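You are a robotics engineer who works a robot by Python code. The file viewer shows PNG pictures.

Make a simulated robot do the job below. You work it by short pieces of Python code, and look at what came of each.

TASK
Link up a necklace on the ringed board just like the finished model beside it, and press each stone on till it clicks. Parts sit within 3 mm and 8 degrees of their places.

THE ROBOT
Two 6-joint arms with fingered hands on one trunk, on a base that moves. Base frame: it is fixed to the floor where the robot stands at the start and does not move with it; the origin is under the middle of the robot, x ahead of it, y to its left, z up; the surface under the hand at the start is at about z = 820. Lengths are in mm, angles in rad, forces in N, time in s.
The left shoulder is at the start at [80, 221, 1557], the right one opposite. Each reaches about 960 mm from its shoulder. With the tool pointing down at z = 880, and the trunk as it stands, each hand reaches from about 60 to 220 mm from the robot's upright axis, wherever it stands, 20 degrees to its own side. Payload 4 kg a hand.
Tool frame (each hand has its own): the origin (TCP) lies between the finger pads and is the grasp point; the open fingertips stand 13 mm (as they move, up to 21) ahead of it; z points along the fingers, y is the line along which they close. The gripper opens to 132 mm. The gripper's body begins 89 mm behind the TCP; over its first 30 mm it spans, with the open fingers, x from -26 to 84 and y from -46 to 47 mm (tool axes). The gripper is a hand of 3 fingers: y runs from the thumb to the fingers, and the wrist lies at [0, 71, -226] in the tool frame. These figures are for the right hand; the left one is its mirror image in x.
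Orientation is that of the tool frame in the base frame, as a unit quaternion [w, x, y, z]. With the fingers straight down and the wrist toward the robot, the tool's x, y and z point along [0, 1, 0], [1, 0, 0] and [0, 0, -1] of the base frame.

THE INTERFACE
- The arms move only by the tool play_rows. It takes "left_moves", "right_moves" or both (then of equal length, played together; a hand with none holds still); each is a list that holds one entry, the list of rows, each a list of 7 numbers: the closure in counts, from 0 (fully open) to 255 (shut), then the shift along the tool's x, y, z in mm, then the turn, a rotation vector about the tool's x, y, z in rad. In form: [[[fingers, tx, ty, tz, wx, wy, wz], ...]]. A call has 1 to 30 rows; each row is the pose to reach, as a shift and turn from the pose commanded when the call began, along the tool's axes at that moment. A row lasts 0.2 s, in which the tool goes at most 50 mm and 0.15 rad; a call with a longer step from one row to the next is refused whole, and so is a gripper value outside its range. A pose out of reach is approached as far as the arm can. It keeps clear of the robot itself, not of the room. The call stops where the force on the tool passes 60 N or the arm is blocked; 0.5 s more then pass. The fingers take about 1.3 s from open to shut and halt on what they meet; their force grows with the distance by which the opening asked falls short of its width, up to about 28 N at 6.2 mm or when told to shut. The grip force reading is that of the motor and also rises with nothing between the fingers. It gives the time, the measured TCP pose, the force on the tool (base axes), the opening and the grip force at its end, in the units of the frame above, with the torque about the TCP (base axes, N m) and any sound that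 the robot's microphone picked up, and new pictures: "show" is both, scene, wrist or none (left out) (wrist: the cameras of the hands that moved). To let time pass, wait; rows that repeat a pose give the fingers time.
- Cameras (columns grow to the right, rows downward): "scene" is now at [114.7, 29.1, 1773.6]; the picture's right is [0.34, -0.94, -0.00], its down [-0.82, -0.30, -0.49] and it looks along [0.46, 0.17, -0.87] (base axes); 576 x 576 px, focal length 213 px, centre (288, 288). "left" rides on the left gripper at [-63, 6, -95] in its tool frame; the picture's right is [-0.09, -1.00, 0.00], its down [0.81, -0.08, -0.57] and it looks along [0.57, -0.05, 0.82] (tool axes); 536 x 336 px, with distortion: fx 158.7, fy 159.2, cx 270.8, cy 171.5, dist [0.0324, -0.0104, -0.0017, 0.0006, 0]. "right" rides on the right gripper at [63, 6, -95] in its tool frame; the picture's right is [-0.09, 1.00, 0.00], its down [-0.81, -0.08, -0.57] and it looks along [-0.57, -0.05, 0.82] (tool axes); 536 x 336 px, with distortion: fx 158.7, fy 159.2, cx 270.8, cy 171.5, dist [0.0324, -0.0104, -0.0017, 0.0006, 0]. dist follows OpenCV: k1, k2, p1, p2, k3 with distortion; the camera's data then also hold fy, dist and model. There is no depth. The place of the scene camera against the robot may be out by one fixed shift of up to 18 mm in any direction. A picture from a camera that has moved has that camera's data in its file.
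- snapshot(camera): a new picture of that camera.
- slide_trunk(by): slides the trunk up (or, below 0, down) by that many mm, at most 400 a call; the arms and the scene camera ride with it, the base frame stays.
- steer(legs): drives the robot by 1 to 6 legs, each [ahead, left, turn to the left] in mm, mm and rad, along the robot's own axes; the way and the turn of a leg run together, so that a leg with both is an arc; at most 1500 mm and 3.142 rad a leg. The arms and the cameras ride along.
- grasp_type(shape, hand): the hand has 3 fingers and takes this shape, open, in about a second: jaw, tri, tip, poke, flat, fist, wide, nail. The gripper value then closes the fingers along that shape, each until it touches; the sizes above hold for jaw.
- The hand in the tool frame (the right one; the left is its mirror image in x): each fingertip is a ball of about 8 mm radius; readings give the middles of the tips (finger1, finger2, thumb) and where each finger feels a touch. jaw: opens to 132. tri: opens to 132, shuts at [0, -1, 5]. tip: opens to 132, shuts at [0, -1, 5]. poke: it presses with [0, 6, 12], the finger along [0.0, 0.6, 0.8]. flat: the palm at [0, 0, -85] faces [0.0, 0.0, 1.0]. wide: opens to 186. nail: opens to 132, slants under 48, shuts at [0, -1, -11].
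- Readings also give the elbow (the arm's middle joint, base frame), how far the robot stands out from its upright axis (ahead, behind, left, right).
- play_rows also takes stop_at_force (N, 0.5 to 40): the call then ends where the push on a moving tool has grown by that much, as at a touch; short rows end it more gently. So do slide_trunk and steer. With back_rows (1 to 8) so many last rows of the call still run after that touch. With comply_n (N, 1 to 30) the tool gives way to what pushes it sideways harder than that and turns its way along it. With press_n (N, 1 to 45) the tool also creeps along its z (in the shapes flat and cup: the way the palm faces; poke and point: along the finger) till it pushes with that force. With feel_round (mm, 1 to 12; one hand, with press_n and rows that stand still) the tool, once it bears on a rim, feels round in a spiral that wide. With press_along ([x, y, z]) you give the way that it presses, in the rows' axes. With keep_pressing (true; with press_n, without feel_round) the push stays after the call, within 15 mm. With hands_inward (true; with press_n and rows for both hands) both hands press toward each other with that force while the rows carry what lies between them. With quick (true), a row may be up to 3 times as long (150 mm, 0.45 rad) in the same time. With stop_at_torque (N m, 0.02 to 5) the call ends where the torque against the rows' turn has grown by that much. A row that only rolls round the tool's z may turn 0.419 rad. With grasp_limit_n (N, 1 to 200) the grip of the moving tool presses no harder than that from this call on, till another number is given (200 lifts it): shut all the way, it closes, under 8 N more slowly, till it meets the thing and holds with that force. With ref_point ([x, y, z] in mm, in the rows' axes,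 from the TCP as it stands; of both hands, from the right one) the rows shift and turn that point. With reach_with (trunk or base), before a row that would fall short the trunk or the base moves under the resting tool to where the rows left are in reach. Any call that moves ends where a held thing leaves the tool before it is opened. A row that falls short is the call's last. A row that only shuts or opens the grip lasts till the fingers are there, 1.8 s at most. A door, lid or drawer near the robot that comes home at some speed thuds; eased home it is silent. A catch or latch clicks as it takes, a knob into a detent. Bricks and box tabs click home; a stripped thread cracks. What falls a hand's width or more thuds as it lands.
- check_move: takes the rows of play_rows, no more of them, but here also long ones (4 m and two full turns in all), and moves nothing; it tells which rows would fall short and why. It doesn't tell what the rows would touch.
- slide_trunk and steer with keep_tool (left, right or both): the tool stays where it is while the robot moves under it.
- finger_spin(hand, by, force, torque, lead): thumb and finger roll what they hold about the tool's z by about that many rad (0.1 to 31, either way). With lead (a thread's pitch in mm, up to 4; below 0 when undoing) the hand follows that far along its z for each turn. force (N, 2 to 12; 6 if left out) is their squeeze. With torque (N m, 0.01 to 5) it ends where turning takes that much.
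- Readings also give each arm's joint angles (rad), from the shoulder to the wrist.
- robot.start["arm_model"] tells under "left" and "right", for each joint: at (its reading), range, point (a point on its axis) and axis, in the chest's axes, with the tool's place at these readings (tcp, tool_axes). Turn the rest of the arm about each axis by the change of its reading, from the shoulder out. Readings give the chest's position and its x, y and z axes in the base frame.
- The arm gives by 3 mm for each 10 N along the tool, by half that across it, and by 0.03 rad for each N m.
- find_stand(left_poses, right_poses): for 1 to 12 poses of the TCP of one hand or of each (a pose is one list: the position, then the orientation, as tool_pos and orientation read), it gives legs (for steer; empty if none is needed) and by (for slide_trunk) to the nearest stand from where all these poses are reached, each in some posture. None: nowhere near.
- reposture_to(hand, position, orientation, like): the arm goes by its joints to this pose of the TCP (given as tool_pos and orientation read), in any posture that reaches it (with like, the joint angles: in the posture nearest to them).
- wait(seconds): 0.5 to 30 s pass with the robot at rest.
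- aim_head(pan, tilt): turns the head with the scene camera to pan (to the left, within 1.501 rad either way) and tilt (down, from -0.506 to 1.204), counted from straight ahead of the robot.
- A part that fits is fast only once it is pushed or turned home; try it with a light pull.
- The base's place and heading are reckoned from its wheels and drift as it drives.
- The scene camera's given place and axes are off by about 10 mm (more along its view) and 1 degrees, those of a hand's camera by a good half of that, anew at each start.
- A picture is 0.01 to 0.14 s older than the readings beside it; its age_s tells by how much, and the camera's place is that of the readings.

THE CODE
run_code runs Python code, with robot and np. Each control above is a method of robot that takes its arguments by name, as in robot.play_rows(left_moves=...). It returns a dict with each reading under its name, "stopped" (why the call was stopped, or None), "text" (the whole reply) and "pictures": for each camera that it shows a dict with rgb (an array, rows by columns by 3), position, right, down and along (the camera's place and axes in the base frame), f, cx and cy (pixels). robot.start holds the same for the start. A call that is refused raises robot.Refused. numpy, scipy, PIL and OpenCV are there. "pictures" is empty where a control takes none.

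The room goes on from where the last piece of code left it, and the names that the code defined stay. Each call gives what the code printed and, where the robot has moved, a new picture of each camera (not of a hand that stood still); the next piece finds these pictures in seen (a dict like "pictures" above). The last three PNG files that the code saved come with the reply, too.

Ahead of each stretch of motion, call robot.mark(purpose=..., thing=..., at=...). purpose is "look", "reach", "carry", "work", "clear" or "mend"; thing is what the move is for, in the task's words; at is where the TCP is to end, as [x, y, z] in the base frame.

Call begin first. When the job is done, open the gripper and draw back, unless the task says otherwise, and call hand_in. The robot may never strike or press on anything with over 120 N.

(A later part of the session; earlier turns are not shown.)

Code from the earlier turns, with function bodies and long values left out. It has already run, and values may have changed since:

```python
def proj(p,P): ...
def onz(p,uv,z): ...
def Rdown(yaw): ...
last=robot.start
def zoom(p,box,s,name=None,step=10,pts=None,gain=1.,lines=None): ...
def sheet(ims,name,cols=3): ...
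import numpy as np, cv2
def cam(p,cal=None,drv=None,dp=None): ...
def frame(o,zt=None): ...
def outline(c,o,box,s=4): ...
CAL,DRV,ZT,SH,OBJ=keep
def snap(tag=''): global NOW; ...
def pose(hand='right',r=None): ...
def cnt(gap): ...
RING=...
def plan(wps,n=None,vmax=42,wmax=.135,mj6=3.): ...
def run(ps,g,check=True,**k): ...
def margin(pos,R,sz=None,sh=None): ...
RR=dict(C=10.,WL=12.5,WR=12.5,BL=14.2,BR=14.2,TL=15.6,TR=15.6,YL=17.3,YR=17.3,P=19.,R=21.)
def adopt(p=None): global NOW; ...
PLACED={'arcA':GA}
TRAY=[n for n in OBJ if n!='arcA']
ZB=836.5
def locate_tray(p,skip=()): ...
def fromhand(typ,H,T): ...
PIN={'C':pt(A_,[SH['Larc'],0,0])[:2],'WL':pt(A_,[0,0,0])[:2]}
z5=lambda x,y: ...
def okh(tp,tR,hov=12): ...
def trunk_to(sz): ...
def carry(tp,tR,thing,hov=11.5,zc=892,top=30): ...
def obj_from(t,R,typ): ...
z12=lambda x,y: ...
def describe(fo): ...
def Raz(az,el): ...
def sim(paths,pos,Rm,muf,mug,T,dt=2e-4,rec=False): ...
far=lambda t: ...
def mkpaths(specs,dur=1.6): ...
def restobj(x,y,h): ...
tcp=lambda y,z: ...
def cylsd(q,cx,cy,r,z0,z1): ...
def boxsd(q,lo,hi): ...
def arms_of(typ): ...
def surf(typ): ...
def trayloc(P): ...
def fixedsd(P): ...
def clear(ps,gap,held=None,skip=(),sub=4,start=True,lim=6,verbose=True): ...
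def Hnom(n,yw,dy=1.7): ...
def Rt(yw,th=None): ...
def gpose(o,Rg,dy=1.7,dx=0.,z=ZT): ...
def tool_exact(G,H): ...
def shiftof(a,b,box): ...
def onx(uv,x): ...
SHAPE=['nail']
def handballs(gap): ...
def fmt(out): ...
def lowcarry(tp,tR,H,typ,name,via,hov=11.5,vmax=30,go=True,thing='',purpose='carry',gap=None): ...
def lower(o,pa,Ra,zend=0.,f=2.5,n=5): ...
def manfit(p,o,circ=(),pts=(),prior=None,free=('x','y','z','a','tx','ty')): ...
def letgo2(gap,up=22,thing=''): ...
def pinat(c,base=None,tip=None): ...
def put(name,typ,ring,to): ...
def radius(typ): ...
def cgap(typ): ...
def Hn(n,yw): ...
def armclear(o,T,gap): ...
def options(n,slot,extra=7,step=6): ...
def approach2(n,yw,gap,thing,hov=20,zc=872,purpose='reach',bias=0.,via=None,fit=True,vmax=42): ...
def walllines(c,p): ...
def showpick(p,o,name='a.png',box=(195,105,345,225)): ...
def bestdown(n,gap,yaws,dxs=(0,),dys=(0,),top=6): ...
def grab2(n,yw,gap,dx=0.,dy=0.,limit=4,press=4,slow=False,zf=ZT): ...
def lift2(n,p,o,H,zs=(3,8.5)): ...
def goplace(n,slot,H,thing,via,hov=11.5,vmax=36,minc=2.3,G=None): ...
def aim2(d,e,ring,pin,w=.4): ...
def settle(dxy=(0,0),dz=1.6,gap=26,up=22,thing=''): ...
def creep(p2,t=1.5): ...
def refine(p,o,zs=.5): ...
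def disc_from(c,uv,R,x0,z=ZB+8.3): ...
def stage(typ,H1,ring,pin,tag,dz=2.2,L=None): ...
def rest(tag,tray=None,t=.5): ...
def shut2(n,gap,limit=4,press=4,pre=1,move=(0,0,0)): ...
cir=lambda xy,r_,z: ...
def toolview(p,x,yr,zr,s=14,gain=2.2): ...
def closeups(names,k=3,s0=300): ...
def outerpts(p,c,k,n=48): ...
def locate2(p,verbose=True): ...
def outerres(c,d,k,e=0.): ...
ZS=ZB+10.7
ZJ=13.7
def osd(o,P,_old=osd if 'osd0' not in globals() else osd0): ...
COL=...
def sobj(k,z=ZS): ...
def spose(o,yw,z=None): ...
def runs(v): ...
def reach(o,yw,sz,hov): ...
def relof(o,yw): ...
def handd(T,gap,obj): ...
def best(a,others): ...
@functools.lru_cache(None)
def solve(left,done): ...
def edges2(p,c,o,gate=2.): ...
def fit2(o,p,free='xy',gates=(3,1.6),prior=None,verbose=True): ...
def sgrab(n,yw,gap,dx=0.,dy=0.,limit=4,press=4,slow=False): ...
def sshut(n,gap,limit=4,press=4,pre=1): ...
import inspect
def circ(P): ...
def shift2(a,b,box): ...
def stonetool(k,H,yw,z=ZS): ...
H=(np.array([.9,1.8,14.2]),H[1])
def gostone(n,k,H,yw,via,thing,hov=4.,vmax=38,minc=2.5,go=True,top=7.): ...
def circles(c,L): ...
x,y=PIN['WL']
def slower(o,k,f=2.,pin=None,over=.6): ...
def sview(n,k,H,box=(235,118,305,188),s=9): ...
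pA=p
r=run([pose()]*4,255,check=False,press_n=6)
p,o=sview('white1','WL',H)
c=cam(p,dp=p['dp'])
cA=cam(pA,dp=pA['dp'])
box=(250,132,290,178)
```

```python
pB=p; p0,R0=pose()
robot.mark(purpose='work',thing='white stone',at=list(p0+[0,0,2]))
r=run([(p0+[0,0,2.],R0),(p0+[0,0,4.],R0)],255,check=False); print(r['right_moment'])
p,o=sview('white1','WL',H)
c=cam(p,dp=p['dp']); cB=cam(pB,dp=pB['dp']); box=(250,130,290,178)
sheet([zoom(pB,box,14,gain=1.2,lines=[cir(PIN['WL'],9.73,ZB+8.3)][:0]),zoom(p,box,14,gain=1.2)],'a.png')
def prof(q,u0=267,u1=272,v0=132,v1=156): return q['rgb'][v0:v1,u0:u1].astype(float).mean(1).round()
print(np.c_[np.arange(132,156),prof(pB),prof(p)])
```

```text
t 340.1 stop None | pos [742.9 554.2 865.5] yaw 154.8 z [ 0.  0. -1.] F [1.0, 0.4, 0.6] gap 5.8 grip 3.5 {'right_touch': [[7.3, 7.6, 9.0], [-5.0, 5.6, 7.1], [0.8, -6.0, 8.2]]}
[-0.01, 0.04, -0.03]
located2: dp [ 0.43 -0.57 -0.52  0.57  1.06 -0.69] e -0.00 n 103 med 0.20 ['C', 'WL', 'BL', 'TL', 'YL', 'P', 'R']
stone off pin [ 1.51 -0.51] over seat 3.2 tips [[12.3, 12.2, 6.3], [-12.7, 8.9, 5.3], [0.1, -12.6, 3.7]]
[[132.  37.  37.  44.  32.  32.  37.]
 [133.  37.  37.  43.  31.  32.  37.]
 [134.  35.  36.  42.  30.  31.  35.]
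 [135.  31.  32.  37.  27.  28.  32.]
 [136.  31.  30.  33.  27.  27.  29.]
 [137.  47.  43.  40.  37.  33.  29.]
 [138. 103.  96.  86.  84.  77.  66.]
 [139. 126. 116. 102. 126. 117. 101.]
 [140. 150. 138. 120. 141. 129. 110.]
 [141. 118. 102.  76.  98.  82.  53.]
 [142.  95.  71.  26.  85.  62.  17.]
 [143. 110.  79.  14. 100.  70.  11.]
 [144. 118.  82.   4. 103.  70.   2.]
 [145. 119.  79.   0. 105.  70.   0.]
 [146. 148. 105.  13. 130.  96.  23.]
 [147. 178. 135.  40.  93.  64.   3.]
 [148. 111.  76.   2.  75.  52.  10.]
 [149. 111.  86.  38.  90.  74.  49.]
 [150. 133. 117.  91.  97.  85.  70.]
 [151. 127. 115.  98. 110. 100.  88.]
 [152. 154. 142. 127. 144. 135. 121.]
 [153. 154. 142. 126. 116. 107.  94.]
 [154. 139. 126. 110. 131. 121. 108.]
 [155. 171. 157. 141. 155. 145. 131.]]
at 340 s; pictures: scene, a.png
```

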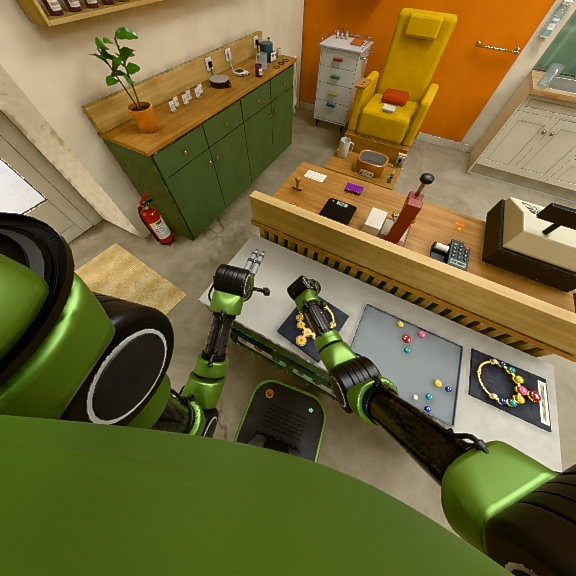

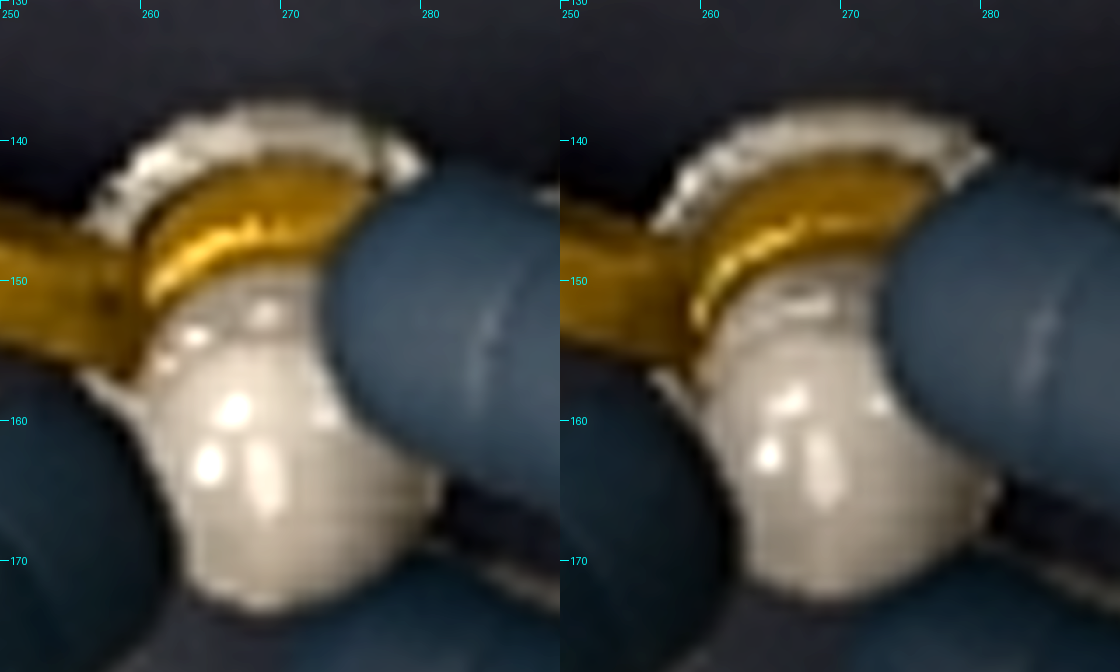

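```python
pC=p; p0,R0=pose()
r=run([(p0+[0,0,1.2],R0),(p0+[0,0,2.3],R0)],255,check=False); print(r['right_moment'])
p,o=sview('white1','WL',H)
c=cam(p,dp=p['dp']); box=(250,128,290,178)
sheet([zoom(pC,box,14,gain=1.2),zoom(p,box,14,gain=1.2)],'a.png')
print(np.c_[np.arange(132,156),prof(pC),prof(p)])
```

```text
t 340.9 stop None | pos [743.8 554.4 867.2] yaw 154.8 z [ 0.  0. -1.] F [-0.4, -1.0, 0.2] gap 5.3 grip 2.9 {'right_touch': [[7.1, 8.2, 10.8], [-6.6, 5.7, 11.3], [0.5, -4.6, 7.7]]}
[0.0, -0.02, 0.05]
located2: dp [ 0.1  -0.12 -0.68  0.17  0.55 -0.76] e 0.02 n 108 med 0.15 ['C', 'WL', 'BL', 'TL', 'YL', 'P', 'R']
stone off pin [ 1.39 -0.33] over seat 5.6 tips [[11.9, 10.3, 4.2], [-12.0, 7.9, 5.7], [-0.2, -11.0, 2.9]]
[[132.  32.  32.  37.  33.  33.  39.]
 [133.  31.  32.  37.  30.  30.  36.]
 [134.  30.  31.  35.  32.  32.  37.]
 [135.  27.  28.  32.  26.  24.  25.]
 [136.  27.  27.  29.  58.  53.  46.]
 [137.  37.  33.  29. 175. 166. 151.]
 [138.  84.  77.  66. 211. 201. 182.]
 [139. 126. 117. 101. 138. 126. 106.]
 [140. 141. 129. 110.  74.  58.  31.]
 [141.  98.  82.  53.  72.  49.   7.]
 [142.  85.  62.  17. 102.  72.  13.]
 [143. 100.  70.  11. 107.  73.   2.]
 [144. 103.  70.   2. 108.  72.   0.]
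 [145. 105.  70.   0. 147. 109.  24.]
 [146. 130.  96.  23. 134. 100.  23.]
 [147.  93.  64.   3. 101.  75.  20.]
 [148.  75.  52.  10. 106.  90.  61.]
 [149.  90.  74.  49. 101.  92.  79.]
 [150.  97.  85.  70.  95.  89.  82.]
 [151. 110. 100.  88.  92.  88.  83.]
 [152. 144. 135. 121.  88.  86.  81.]
 [153. 116. 107.  94.  98.  96.  93.]
 [154. 131. 121. 108. 106. 104. 100.]
 [155. 155. 145. 131. 111. 109. 104.]]
at 341 s; pictures: scene, a.png
```

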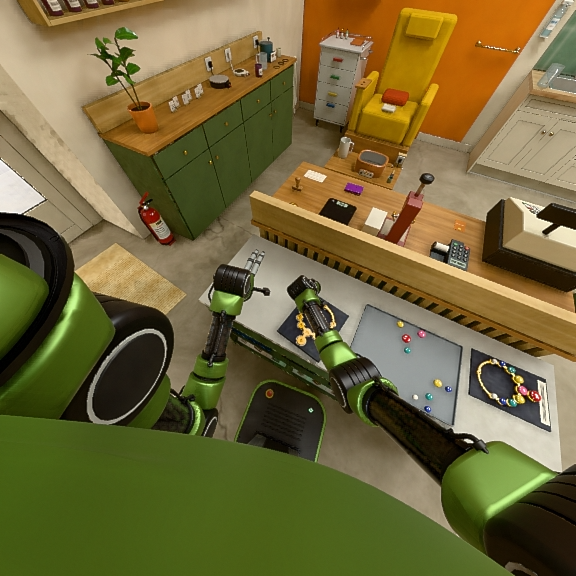

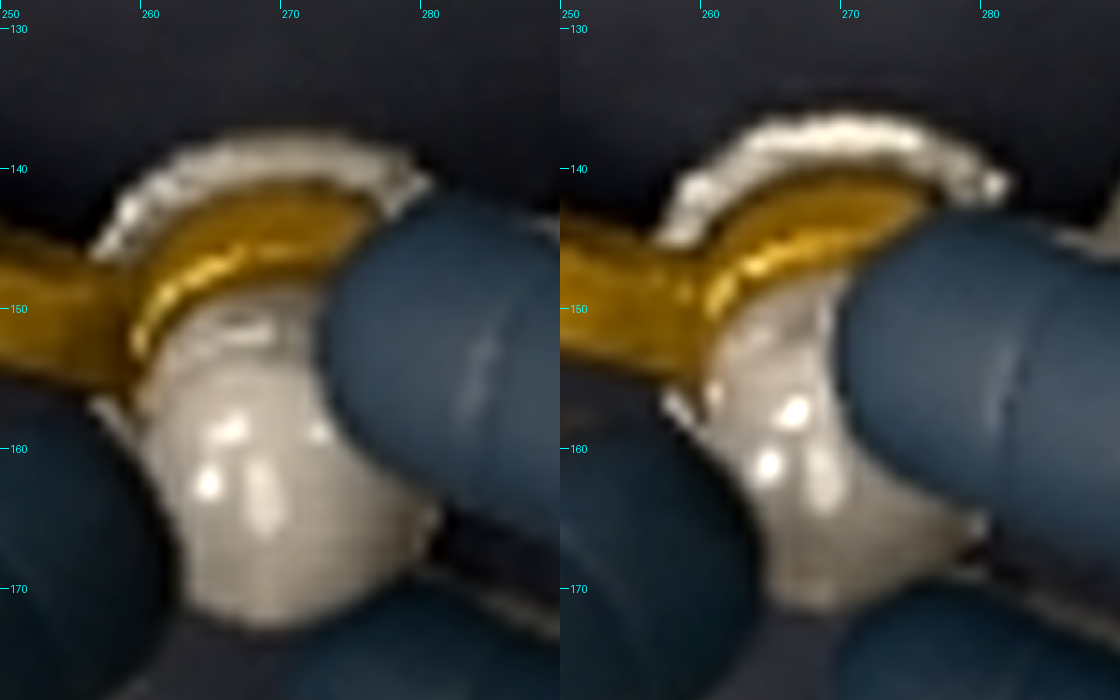

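```python
r=letgo2(22,20,'white stone')
p=snap('WL set'); locate2(p); adopt(); c=cam(p,dp=p['dp'])
o=fit2(dict(sobj('WL'),z=ZS+1,e=.1),p,free='xyz',prior=dict(x=(PIN['WL'][0],.4),y=(PIN['WL'][1],.4)))
print('over seat',o['z']-ZS)
box=(245,112,295,167)
sheet([zoom(p,box,12,gain=1.2),zoom(p,box,12,gain=1.2,lines=outline(c,o,box)+[cir(PIN['WL'],9.73,ZB+8.3)])],'a.png')
PLACED['sWL']=sobj('WL',ZS+1)
```

```text
t 343.0 stop None | pos [743.1 554.8 886.5] yaw 154.8 z [ 0.  0. -1.] F [-0.2, -0.1, 0.5] gap 22.9 grip 0.1 {}
located2: dp [-0.06 -0.19  0.34  0.18  0.26 -0.92] e -0.01 n 104 med 0.14 ['C', 'WL', 'BL', 'TL', 'YL', 'P', 'R']
s_white x=740.51(0.21) y=555.07(0.29) z=850.09(0.64) n 48 med 0.14
over seat 2.89270286760609
at 343 s; pictures: scene, right, a.png
```

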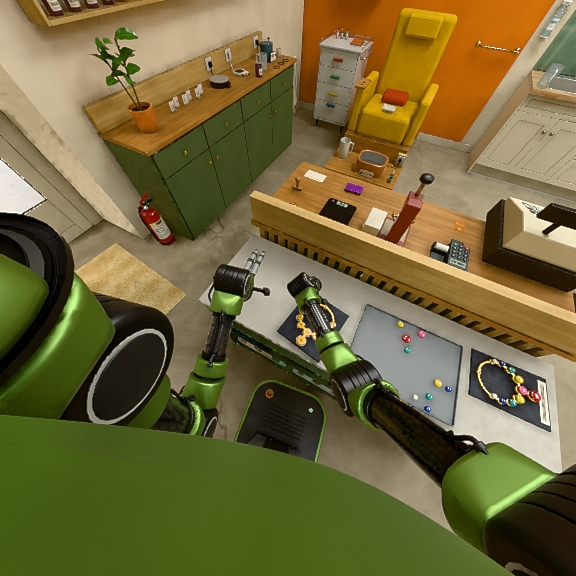

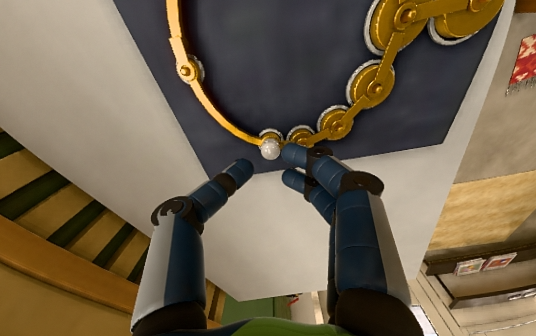

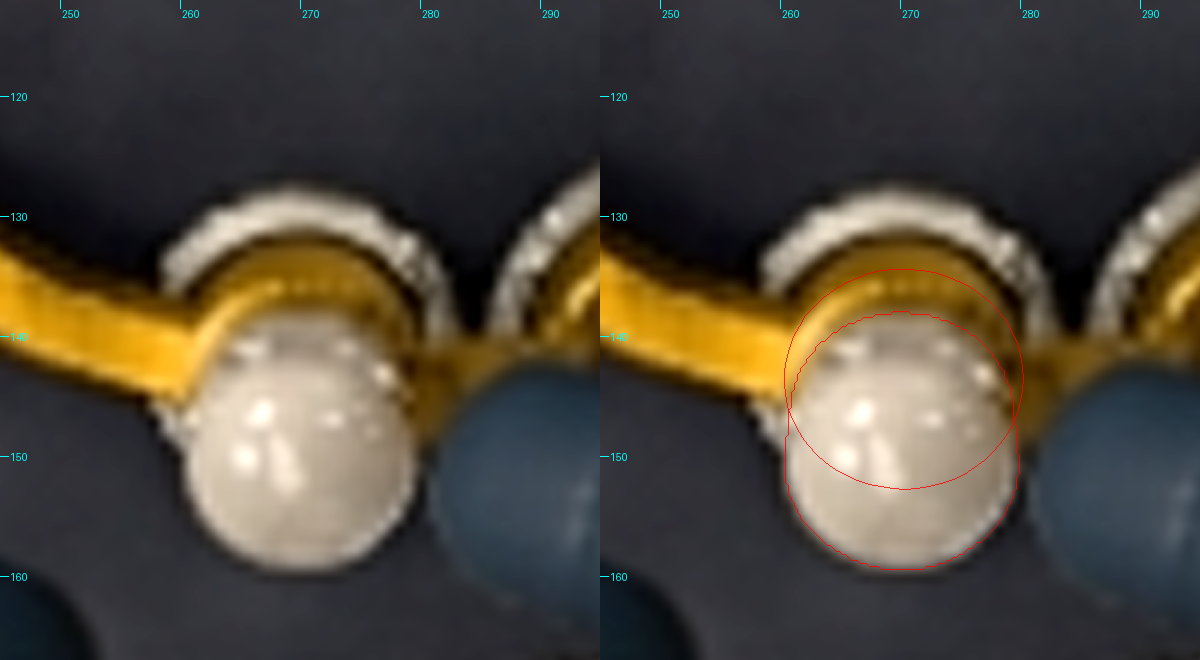

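```python
def shover(n,yw,via,thing,hov=13.,extra=9.,vmax=44,minc=2.5,go=True,top=8.,gap=None):
    o=OBJ[n]; g,Rg=spose(o,yw); gap=gap or cgap(o['typ'])[0]+extra; tp=g+[0,0,hov]
    via=[(np.array(a,float) if a[0]>100 else g+a,yw if b=='e' else b) for a,b in via]
    ps=plan(via+[(tp+[0,0,top],yw)],mj6=2.,wmax=.135,vmax=vmax); ps+=[(tp+[0,0,top*.3],Rg),(tp,Rg)]
    out=clear(ps,gap,verbose=False); print(len(ps),'rows gap %.1f'%gap,fmt(out),'| down',fmt(clear([(tp,Rg),(g,Rg)],gap,start=False,verbose=False)),'to',g,yw,margin(g,Rg))
    if any(v[0]<minc and v[1]>.6 for v in out.values()): raise RuntimeError('too close')
    if not go: return ps
    robot.mark(purpose='reach',thing=thing,at=list(g)); r=run(ps,cnt(gap))
    p=snap(n+' hover'); locate_tray(p,[n]); adopt(); o=fit2(dict(o,e=0.1),p,free='xye',prior=dict(e=(0.1,.3))); print('moved',o['x']-OBJ[n]['x'],o['y']-OBJ[n]['y'],'| off',pose()[0]-spose(o,yw)[0]); OBJ[n]=o
    showpick(p,o); return p,o,gap
for yw in (105,110,115,120,125,130):
    g,Rg=spose(OBJ['yel2'],yw); print(yw,margin(g,Rg),fmt(clear([(g+[0,0,14],Rg),(g,Rg)],cgap('s_yellow')[0]+9,start=False,verbose=False)))
for yw in range(85,180,15):
    tp,tR=spose(sobj('YL',ZS+1.5),yw); print(yw,margin(tp,tR), fmt(clear([(tp,tR)],cgap('s_yellow')[0]-4,start=False,verbose=False)),'|', fmt(clear([(tp,tR)],cgap('s_yellow')[0]+6,start=False,verbose=False)))
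ps=shover('yel2',115,[((715,440,892),None),((620,60,880),None)],'yellow stone',go=False)
```

```text
105 (np.float64(64.2), np.float64(40.5), 124) {'hand-yel2': (4.5, 1.0), 'hand-blue1': (3.0, 1.0)}
110 (np.float64(66.8), np.float64(33.8), 126) {'hand-yel2': (4.5, 1.0), 'hand-blue1': (5.1, 1.0)}
115 (np.float64(69.1), np.float64(26.6), 128) {'hand-yel2': (4.5, 1.0)}
120 (np.float64(71.0), np.float64(18.8), 130) {'hand-yel2': (4.5, 1.0)}
125 (np.float64(72.4), np.float64(10.5), 131) {'hand-yel2': (4.5, 1.0)}
130 (np.float64(73.4), np.float64(1.8), 131) {'hand-yel2': (4.5, 1.0)}
85 (np.float64(6.9), np.float64(129.1), 52) {'hand-L1': (5.8, 0.0), 'hand-L4': (2.6, 0.0), 'hand-cen': (4.7, 0.0)} | {'hand-L1': (5.9, 0.0), 'hand-L4': (4.9, 0.0)}
100 (np.float64(12.3), np.float64(116.3), 62) {'hand-L4': (5.2, 0.0)} | {}
115 (np.float64(19.1), np.float64(104.1), 73) {'hand-L4': (6.0, 0.0)} | {}
130 (np.float64(27.0), np.float64(92.1), 86) {'hand-L4': (6.0, 0.0)} | {}
145 (np.float64(35.9), np.float64(79.9), 99) {'hand-L4': (6.0, 0.0)} | {}
160 (np.float64(45.2), np.float64(66.9), 111) {'hand-L4': (6.0, 0.0), 'hand-cen': (5.2, 0.0)} | {}
175 (np.float64(54.4), np.float64(52.2), 122) {'hand-L4': (4.7, 0.0), 'hand-cen': (2.7, 0.0)} | {'hand-cen': (5.0, 0.0)}
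18 rows gap 32.8 {} | down {'hand-yel2': (4.5, 1.0)} to [596.33 -28.81 839.21] 115 (np.float64(69.1), np.float64(26.6), 128)
at 343 s; pictures: none, as the robot has not moved
```

```python
p,o,gap=shover('yel2',115,[((715,440,892),None),((620,60,880),None)],'yellow stone')
```

```text
18 rows gap 32.8 {} | down {'hand-yel2': (4.5, 1.0)} to [596.33 -28.81 839.21] 115 (np.float64(69.1), np.float64(26.6), 128)
ik err max 0.1 qmin [-0.67 -0.16  0.    1.19 -0.66 -1.25 -2.57] qmax [ 0.69  0.29  0.    1.72 -0.36 -0.84 -1.88] end [ 0.69 -0.02  0.    1.48 -0.36 -0.84 -2.56]
t 347.7 stop None | pos [597.5 -29.4 853. ] yaw 115.1 z [ 0.  0. -1.] F [-0.2, -0.2, -0.6] gap 33.4 grip 0.1 {}
located: dp [-0.76 -0.62 -0.07  0.11  0.24 -1.48] n 253 med 0.09 []
s_yellow x=595.88(0.08) y=-27.56(0.08) e=-0.44(0.06) n 90 med 0.16
moved 0.08853071746284513 0.08695599251145225 | off [ 0.14 -0.3  14.5 ]
at 348 s; pictures: scene, right, a.png
```

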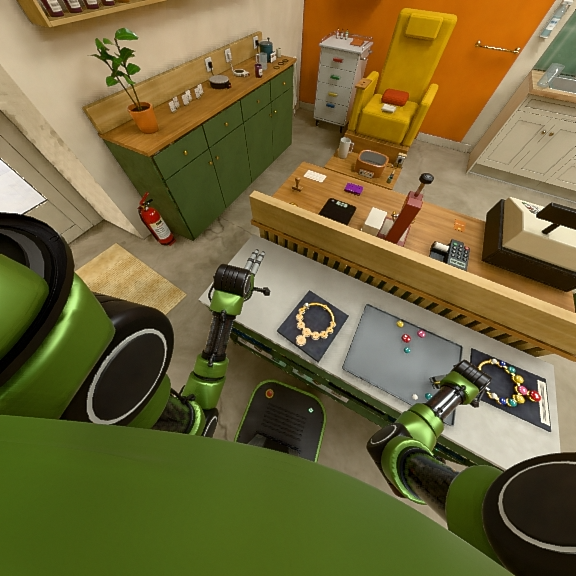

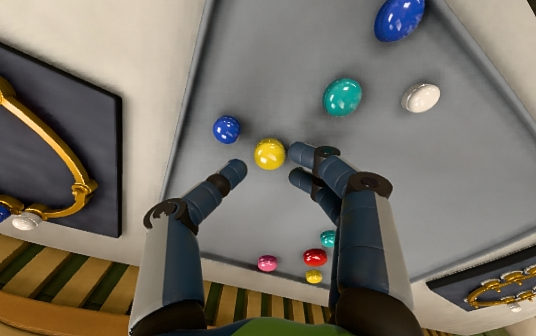

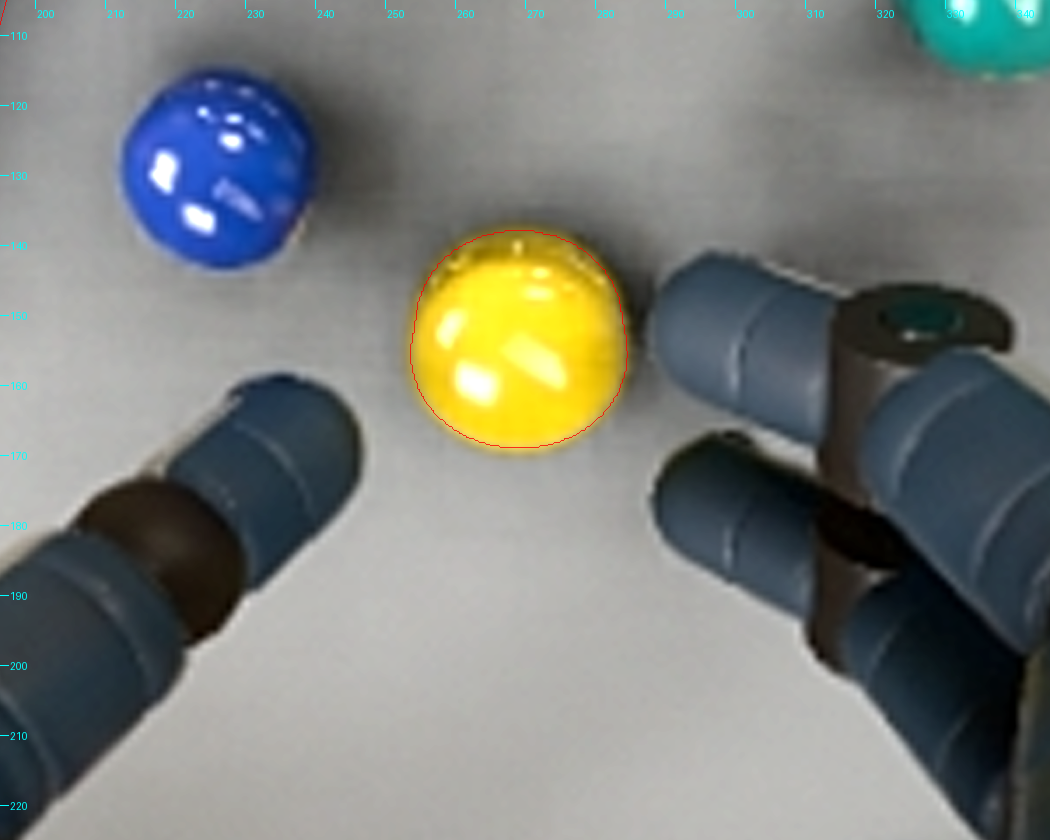

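```python
pM=p
OBJ['yel2']['e']=0.
p,o,H=sgrab('yel2',115,gap); print(circ(last['right_fingertips']))
```

```text
t 348.9 stop None | pos [597.5 -26.6 840.2] yaw 115.1 z [ 0.  0. -1.] F [-1.2, -0.8, -0.3] gap 33.4 grip 0.0 {}
t 350.6 stop None | pos [596.3 -27.5 838.9] yaw 115.1 z [ 0.  0. -1.] F [-0.4, -0.4, 2.9] gap 20.9 grip 4.0 {'right_touch': [[10.0, 14.3, 8.4], [-7.1, 11.8, 5.6], [-0.2, -13.7, 8.5]]}
[[11.5, 18.8, 5.3], [-12.4, 17.3, 5.4], [0.6, -19.4, 4.2]]
located: dp [-0.08 -0.73 -0.01  0.15  0.78 -1.  ] n 252 med 0.10 []
s_yellow x=595.01(0.08) y=-26.73(0.10) e=-0.31(0.07) n 65 med 0.13
in hand [ 0.63  1.38 13.65]
t 351.4 stop None | pos [597.1 -26.8 844.8] yaw 115.1 z [ 0.  0. -1.] F [-0.2, 0.5, -0.8] gap 20.5 grip 3.4 {'right_touch': [[8.8, 12.8, 7.5], [-6.6, 13.1, 6.8], [1.0, -12.4, 7.2]]}
located: dp [-0.44 -1.03  0.19  0.58  1.2  -1.79] n 250 med 0.08 []
(array([0.6 , 1.25]), np.float64(20.65392176631089))
at 351 s; pictures: scene, right, a.png
```

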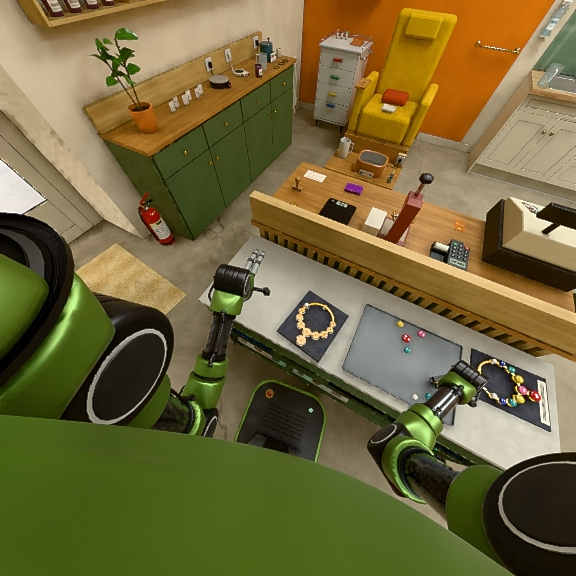

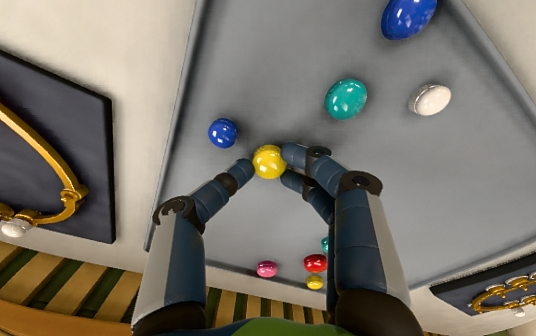

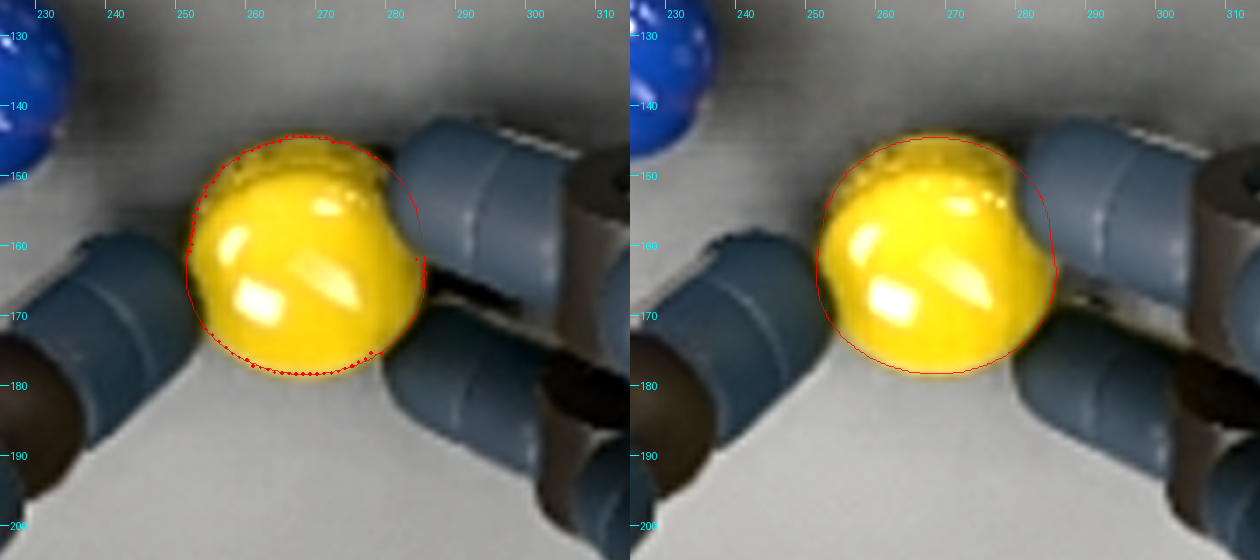

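```python
def overview(p,o,k,box=(235,113,305,188),s=9):
    c=cam(p,dp=p['dp']); sheet([zoom(p,box,s,gain=1.3),zoom(p,box,s,gain=1.3,lines=outline(c,o,box)+[cir(PIN[k],SH['d'+COL[k]],ZB+z) for z in (2.8,8.3)])],'a.png')
p,o=gostone('yel2','YL',H,120,[((603,60,850),None),((618,250,862),None),((632,400,877),None),((-3,-26,8),'e')],'yellow stone')
overview(p,o,'YL')
```

```text
19 rows {'held-L4': (4.8, 19.0)} to [647.43 551.12 871.58] 120
ik err max 0.1 qmin [-0.83 -0.22  0.    1.18 -0.7  -1.67 -2.5 ] qmax [ 0.64  0.26  0.    1.69 -0.4  -0.84 -1.27] end [-0.83  0.26  0.    1.18 -0.67 -1.65 -1.27]
t 353.8 stop stopped in row 10 (right hand): the held thing left the tool; the commanded pose is now the measured one | pos [618.4 259.5 863.3] yaw 117.2 z [-0.01 -0.01 -1.  ] F [0.0, -0.2, -0.1] gap 6.6 grip 0.0 {}
  >> ['stopped in row 10 (right hand): the held thing left the tool; the commanded pose is now the measured one']
located2: dp [ 0.66  0.43 -0.05  0.14  0.52  0.47] e 0.19 n 86 med 0.28 ['BL', 'TL', 'YL', 'P', 'YR', 'TR', 'BR', 'R']
stone off pin [ -28.25 -290.84] over tip -4.0 tips [[11.5, 11.1, 5.9], [-11.6, 11.4, 3.8], [-0.5, -11.3, 3.8]]
at 354 s; pictures: scene, right, a.png
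```

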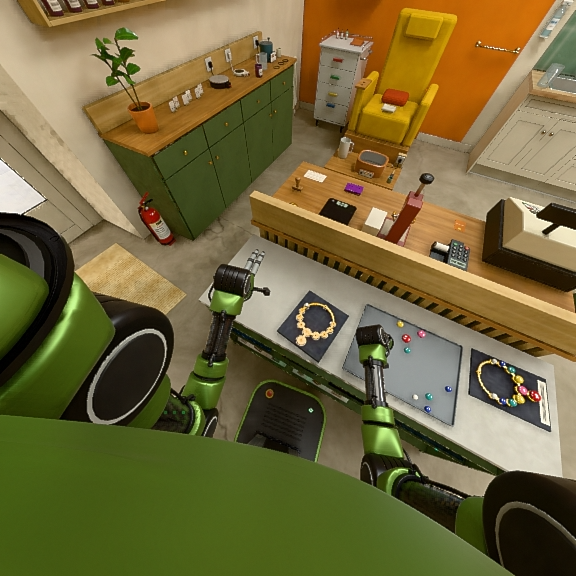

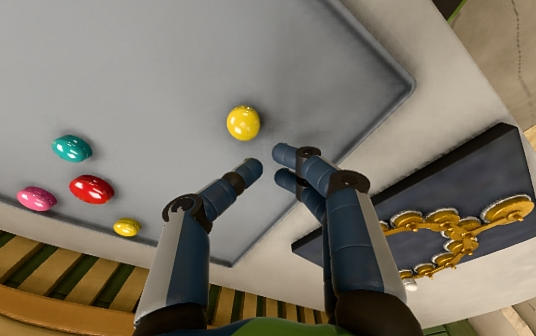

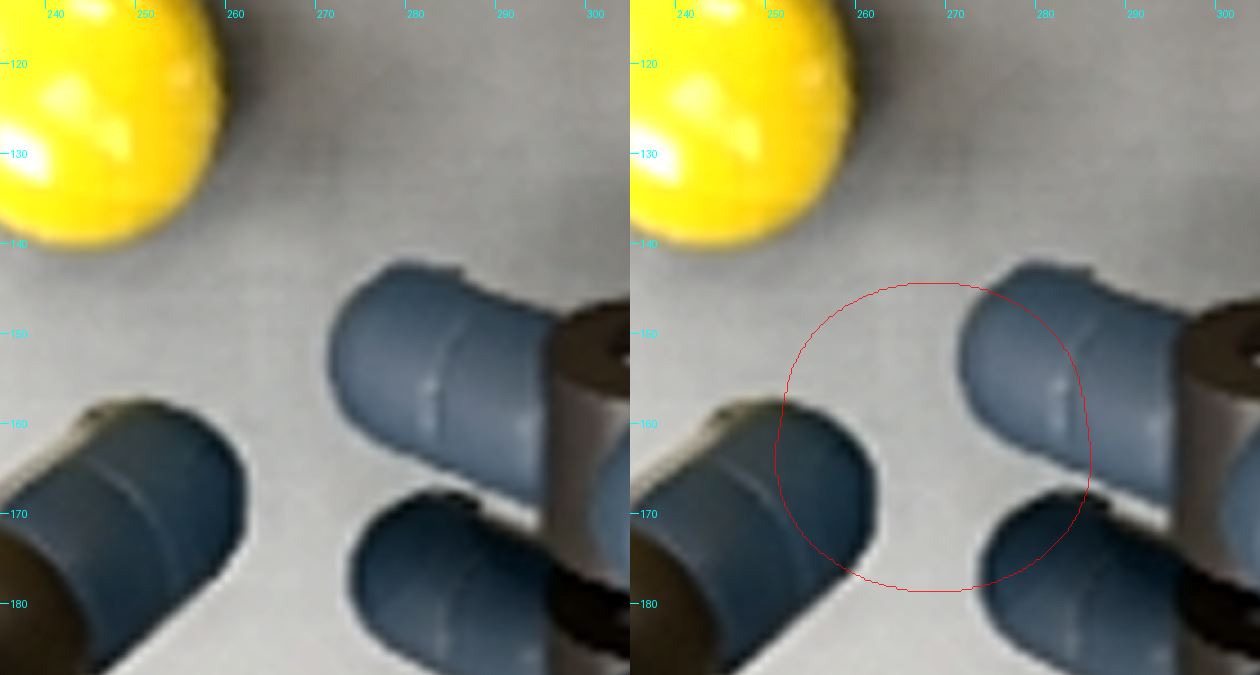

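```python
import types
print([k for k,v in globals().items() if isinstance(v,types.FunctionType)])
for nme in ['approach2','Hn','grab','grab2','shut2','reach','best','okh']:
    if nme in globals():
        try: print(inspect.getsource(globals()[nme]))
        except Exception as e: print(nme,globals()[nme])
p=snap('yel2 dropped'); locate_tray(p,['yel2']); adopt(); c=cam(p,dp=p['dp']); q=np.ravel(onz(c,np.array([[243.,124.]]),ZT+7))
o=fit2(dict(typ='s_yellow',x=q[0],y=q[1],a=0.,z='T',e=-.3),p,free='xye',gates=(4,2,1.6)); OBJ['yel2']=o; TRAY.append('yel2')
showpick(p,o,box=(200,85,300,165))
```

```text
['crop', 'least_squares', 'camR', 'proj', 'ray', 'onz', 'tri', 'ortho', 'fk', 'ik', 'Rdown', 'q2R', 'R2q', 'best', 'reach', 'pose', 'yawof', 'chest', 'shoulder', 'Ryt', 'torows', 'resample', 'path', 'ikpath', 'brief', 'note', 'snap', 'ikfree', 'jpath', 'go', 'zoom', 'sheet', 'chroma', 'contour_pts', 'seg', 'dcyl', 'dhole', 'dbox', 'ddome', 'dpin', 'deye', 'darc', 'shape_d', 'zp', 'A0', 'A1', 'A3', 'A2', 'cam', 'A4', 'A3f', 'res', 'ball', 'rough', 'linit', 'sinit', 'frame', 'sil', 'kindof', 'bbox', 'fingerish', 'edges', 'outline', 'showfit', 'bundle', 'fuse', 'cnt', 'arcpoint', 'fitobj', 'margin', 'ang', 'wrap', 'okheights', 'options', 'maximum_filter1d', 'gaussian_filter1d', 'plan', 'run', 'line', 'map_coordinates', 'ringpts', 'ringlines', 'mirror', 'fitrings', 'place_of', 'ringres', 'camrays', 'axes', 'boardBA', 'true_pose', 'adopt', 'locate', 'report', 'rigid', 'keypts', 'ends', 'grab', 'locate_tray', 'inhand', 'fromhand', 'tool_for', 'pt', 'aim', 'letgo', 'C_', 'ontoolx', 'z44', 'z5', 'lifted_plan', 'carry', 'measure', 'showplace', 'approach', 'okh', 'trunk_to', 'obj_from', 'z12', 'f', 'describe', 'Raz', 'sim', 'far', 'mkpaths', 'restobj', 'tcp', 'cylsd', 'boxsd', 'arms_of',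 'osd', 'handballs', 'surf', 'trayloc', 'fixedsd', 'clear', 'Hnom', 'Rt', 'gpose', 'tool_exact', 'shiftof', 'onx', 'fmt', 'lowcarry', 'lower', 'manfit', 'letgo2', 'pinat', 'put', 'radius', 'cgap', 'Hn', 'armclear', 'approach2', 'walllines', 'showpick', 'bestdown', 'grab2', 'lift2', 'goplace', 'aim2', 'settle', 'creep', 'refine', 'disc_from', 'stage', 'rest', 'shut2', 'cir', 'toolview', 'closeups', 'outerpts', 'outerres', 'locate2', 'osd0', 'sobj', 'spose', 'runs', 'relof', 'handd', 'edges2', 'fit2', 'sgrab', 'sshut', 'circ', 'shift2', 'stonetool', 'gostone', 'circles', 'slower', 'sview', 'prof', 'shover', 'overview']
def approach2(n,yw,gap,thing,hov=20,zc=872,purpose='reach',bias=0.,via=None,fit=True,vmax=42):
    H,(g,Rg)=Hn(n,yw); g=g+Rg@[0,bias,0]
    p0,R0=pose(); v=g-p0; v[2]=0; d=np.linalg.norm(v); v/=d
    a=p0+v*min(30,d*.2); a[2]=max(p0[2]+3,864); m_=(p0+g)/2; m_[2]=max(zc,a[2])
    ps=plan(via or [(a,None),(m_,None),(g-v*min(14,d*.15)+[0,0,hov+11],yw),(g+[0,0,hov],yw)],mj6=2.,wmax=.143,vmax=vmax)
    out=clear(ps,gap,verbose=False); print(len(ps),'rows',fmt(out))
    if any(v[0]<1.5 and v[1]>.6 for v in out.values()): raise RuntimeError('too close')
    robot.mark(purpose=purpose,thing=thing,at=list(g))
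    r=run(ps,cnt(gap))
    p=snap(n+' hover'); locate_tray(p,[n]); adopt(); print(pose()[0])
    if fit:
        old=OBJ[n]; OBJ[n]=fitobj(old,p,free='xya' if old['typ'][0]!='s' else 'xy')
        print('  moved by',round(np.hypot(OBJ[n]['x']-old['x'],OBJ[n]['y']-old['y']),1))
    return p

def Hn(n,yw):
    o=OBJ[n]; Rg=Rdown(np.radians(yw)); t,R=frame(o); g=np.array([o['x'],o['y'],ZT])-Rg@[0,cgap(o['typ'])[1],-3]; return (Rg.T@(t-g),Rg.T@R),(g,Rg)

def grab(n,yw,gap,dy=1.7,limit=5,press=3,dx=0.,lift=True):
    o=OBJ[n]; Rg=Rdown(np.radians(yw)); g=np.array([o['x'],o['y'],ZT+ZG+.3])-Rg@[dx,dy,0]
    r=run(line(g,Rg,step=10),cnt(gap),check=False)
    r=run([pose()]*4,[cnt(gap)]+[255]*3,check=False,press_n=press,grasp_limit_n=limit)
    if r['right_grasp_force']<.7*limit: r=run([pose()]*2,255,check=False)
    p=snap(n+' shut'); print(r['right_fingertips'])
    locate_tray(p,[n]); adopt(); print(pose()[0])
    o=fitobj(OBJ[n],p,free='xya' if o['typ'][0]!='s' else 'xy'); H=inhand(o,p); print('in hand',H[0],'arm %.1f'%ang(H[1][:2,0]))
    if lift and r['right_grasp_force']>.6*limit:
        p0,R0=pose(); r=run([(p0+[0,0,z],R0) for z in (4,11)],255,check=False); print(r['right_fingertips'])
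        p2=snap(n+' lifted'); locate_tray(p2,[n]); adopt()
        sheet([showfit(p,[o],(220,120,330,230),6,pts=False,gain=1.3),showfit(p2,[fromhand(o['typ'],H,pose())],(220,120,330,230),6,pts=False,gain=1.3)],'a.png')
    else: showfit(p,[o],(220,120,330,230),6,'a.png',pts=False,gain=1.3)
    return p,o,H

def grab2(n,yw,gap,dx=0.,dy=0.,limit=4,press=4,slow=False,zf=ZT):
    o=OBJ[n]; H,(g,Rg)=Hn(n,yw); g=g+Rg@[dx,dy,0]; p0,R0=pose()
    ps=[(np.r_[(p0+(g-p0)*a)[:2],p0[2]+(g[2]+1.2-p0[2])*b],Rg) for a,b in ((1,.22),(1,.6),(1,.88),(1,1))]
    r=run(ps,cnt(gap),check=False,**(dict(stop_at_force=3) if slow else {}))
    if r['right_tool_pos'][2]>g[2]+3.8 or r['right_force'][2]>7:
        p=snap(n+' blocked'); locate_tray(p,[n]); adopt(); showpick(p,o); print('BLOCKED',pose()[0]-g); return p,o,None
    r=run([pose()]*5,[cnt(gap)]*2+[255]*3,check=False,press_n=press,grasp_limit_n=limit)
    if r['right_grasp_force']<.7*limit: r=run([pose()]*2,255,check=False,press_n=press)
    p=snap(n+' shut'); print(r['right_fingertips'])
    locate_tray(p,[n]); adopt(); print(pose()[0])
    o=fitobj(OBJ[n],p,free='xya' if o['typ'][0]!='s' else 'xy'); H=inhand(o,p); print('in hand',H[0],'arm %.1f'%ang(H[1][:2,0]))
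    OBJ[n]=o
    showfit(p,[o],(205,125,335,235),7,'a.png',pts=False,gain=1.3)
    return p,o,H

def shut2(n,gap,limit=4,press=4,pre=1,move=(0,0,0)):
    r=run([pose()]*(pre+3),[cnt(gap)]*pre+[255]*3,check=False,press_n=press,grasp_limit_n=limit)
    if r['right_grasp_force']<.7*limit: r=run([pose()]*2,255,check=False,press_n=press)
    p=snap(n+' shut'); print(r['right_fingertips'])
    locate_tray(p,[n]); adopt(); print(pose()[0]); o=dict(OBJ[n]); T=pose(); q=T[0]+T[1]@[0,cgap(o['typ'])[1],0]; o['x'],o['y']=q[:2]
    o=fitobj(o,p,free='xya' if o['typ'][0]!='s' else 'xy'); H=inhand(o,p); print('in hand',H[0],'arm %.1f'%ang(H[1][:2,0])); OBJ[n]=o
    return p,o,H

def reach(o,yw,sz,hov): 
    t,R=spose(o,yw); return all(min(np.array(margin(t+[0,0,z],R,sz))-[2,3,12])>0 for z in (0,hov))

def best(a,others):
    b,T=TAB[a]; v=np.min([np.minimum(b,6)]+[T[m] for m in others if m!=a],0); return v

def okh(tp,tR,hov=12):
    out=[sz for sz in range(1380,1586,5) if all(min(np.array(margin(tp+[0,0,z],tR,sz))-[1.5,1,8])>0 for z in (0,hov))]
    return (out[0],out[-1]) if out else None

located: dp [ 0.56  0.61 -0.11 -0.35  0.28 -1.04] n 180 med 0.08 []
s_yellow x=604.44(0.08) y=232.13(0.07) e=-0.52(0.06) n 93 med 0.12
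at 354 s; pictures: a.png
```

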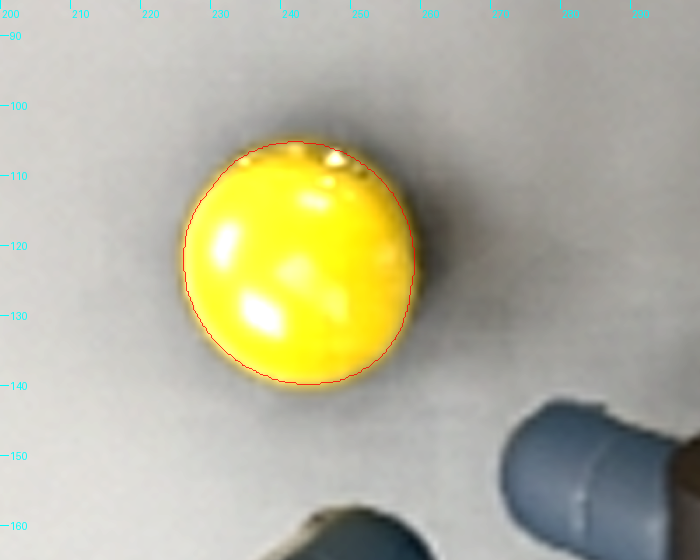

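```python
ZSS=ZS+1.5
def npose(o,yw,shape='nail'):
    Rg=Rdown(np.radians(yw)); return frame(o)[0]-Rg@[0,cgap(o['typ'])[1],-3 if shape=='nail' else ZJ-3],Rg
def rng(ys):
    out=[]
    for y in ys:
        if out and y-out[-1][1]==5: out[-1][1]=y
        else: out.append([y,y])
    return ' '.join('%d..%d'%tuple(a) for a in out)
YW=np.arange(-60,260,5); TABP={}; TABK={}
old=SHAPE[0]; SHAPE[0]='nail'
def hd(tp,R,gaps,objs):
    out={}
    for g in gaps:
        C,rr=handballs(g); P=tp+C@R.T; D=fixedsd(P); D.update({n:osd(o,P) for n,o in objs.items()})
        for k,d in D.items(): out[k]=min(out.get(k,99),(d-rr).min())
    return out
ST={'s'+k:sobj(k,ZSS) for k in COL}
for k in COL:
    g0=cgap('s_'+COL[k])[0]; T={}
    for yw in YW:
        tp,R=npose(sobj(k,ZSS),yw); ok=all(min(np.array(margin(tp+[0,0,z],R))-[2,3,10])>0 for z in (0,20))
        objs={n:o for n,o in PLACED.items() if n[0]!='s'}; objs.update({n:o for n,o in ST.items() if n!='s'+k})
        T[yw]=(ok,hd(tp,R,[g0-2,g0+5],objs))
    TABP[k]=T
    print(k,'reach',rng([y for y in YW if T[y][0]]),'| all nbrs >=2.5:',rng([y for y in YW if T[y][0] and min(v for n,v in T[y][1].items() if n[0]=='s')>=2.5]),'| fixed>=2:',rng([y for y in YW if T[y][0] and min(v for n,v in T[y][1].items() if n[0]!='s')>=2]))
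for n in TRAY:
    o=OBJ[n]; g0=cgap(o['typ'])[0]; T={}
    for yw in YW:
        tp,R=npose(o,yw); ok=all(min(np.array(margin(tp+[0,0,z],R))-[2,3,10])>0 for z in (0,20))
        T[yw]=(ok,hd(tp,R,[g0,g0+8],{m:OBJ[m] for m in TRAY if m!=n}))
    TABK[n]=T
    print(n,'gap %.0f'%g0,'reach',rng([y for y in YW if T[y][0]]),'| clear>=3:',rng([y for y in YW if T[y][0] and min(T[y][1].values())>=3]),'| rim only',rng([y for y in YW if T[y][0] and T[y][1]['rim']>=2]))
SHAPE[0]=old
```

```text
WL reach -60..-55 120..205 220..255 | all nbrs >=2.5: 245..255 | fixed>=2: -60..-55 145..165 230..255
WR reach -60..-20 60..190 210..255 | all nbrs >=2.5: -60..-55 60..80 255..255 | fixed>=2: -60..-20 60..90 160..175 245..255
BL reach -60..-40 110..205 225..255 | all nbrs >=2.5:  | fixed>=2: 110..110 170..190 250..255
BR reach -60..-25 70..195 210..255 | all nbrs >=2.5: 225..255 | fixed>=2: 70..75 135..150 215..255
TL reach -60..-10 80..210 225..255 | all nbrs >=2.5: 80..130 | fixed>=2: -10..-10 80..145 195..210
TR reach -60..-25 75..195 215..255 | all nbrs >=2.5: 195..195 215..250 | fixed>=2: -45..-30 105..125 180..195 215..255
YL reach -60..5 70..210 225..255 | all nbrs >=2.5: -50..-45 100..160 | fixed>=2: -60..-30 85..175 225..245
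YR reach -60..-20 85..205 220..255 | all nbrs >=2.5: 160..205 220..225 | fixed>=2: -60..-55 85..95 145..205 220..240
P reach -60..-10 85..205 225..255 | all nbrs >=2.5:  | fixed>=2: -40..-10 110..110 155..170
R reach -60..-10 90..215 230..255 | all nbrs >=2.5: 90..125 200..215 230..255 | fixed>=2: -25..-10 90..215 230..255
pink gap 27 reach 90..145 165..215 | clear>=3: 90..105 | rim only 90..110
red gap 32 reach 40..150 170..255 | clear>=3: 60..145 230..255 | rim only 40..150 170..255
yel1 gap 24 reach 85..155 175..240 | clear>=3: 85..105 240..240 | rim only 85..110 235..240
teal2 gap 19 reach -5..125 140..255 | clear>=3: 15..75 110..110 220..255 | rim only -5..125 140..255
blue2 gap 16 reach -5..120 135..255 | clear>=3:  | rim only 
white2 gap 12 reach 5..130 145..255 | clear>=3: 35..90 | rim only 35..95 245..255
blue1 gap 16 reach -60..120 140..255 | clear>=3: -15..30 140..180 | rim only -20..35 140..180
teal1 gap 19 reach -60..145 165..255 | clear>=3: -60..-45 60..145 165..165 210..255 | rim only -60..145 165..255
yel2 gap 24 reach -60..-55 40..165 180..255 | clear>=3: -60..-55 40..165 180..255 | rim only -60..-55 40..165 180..255
at 354 s; pictures: none, as the robot has not moved
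```

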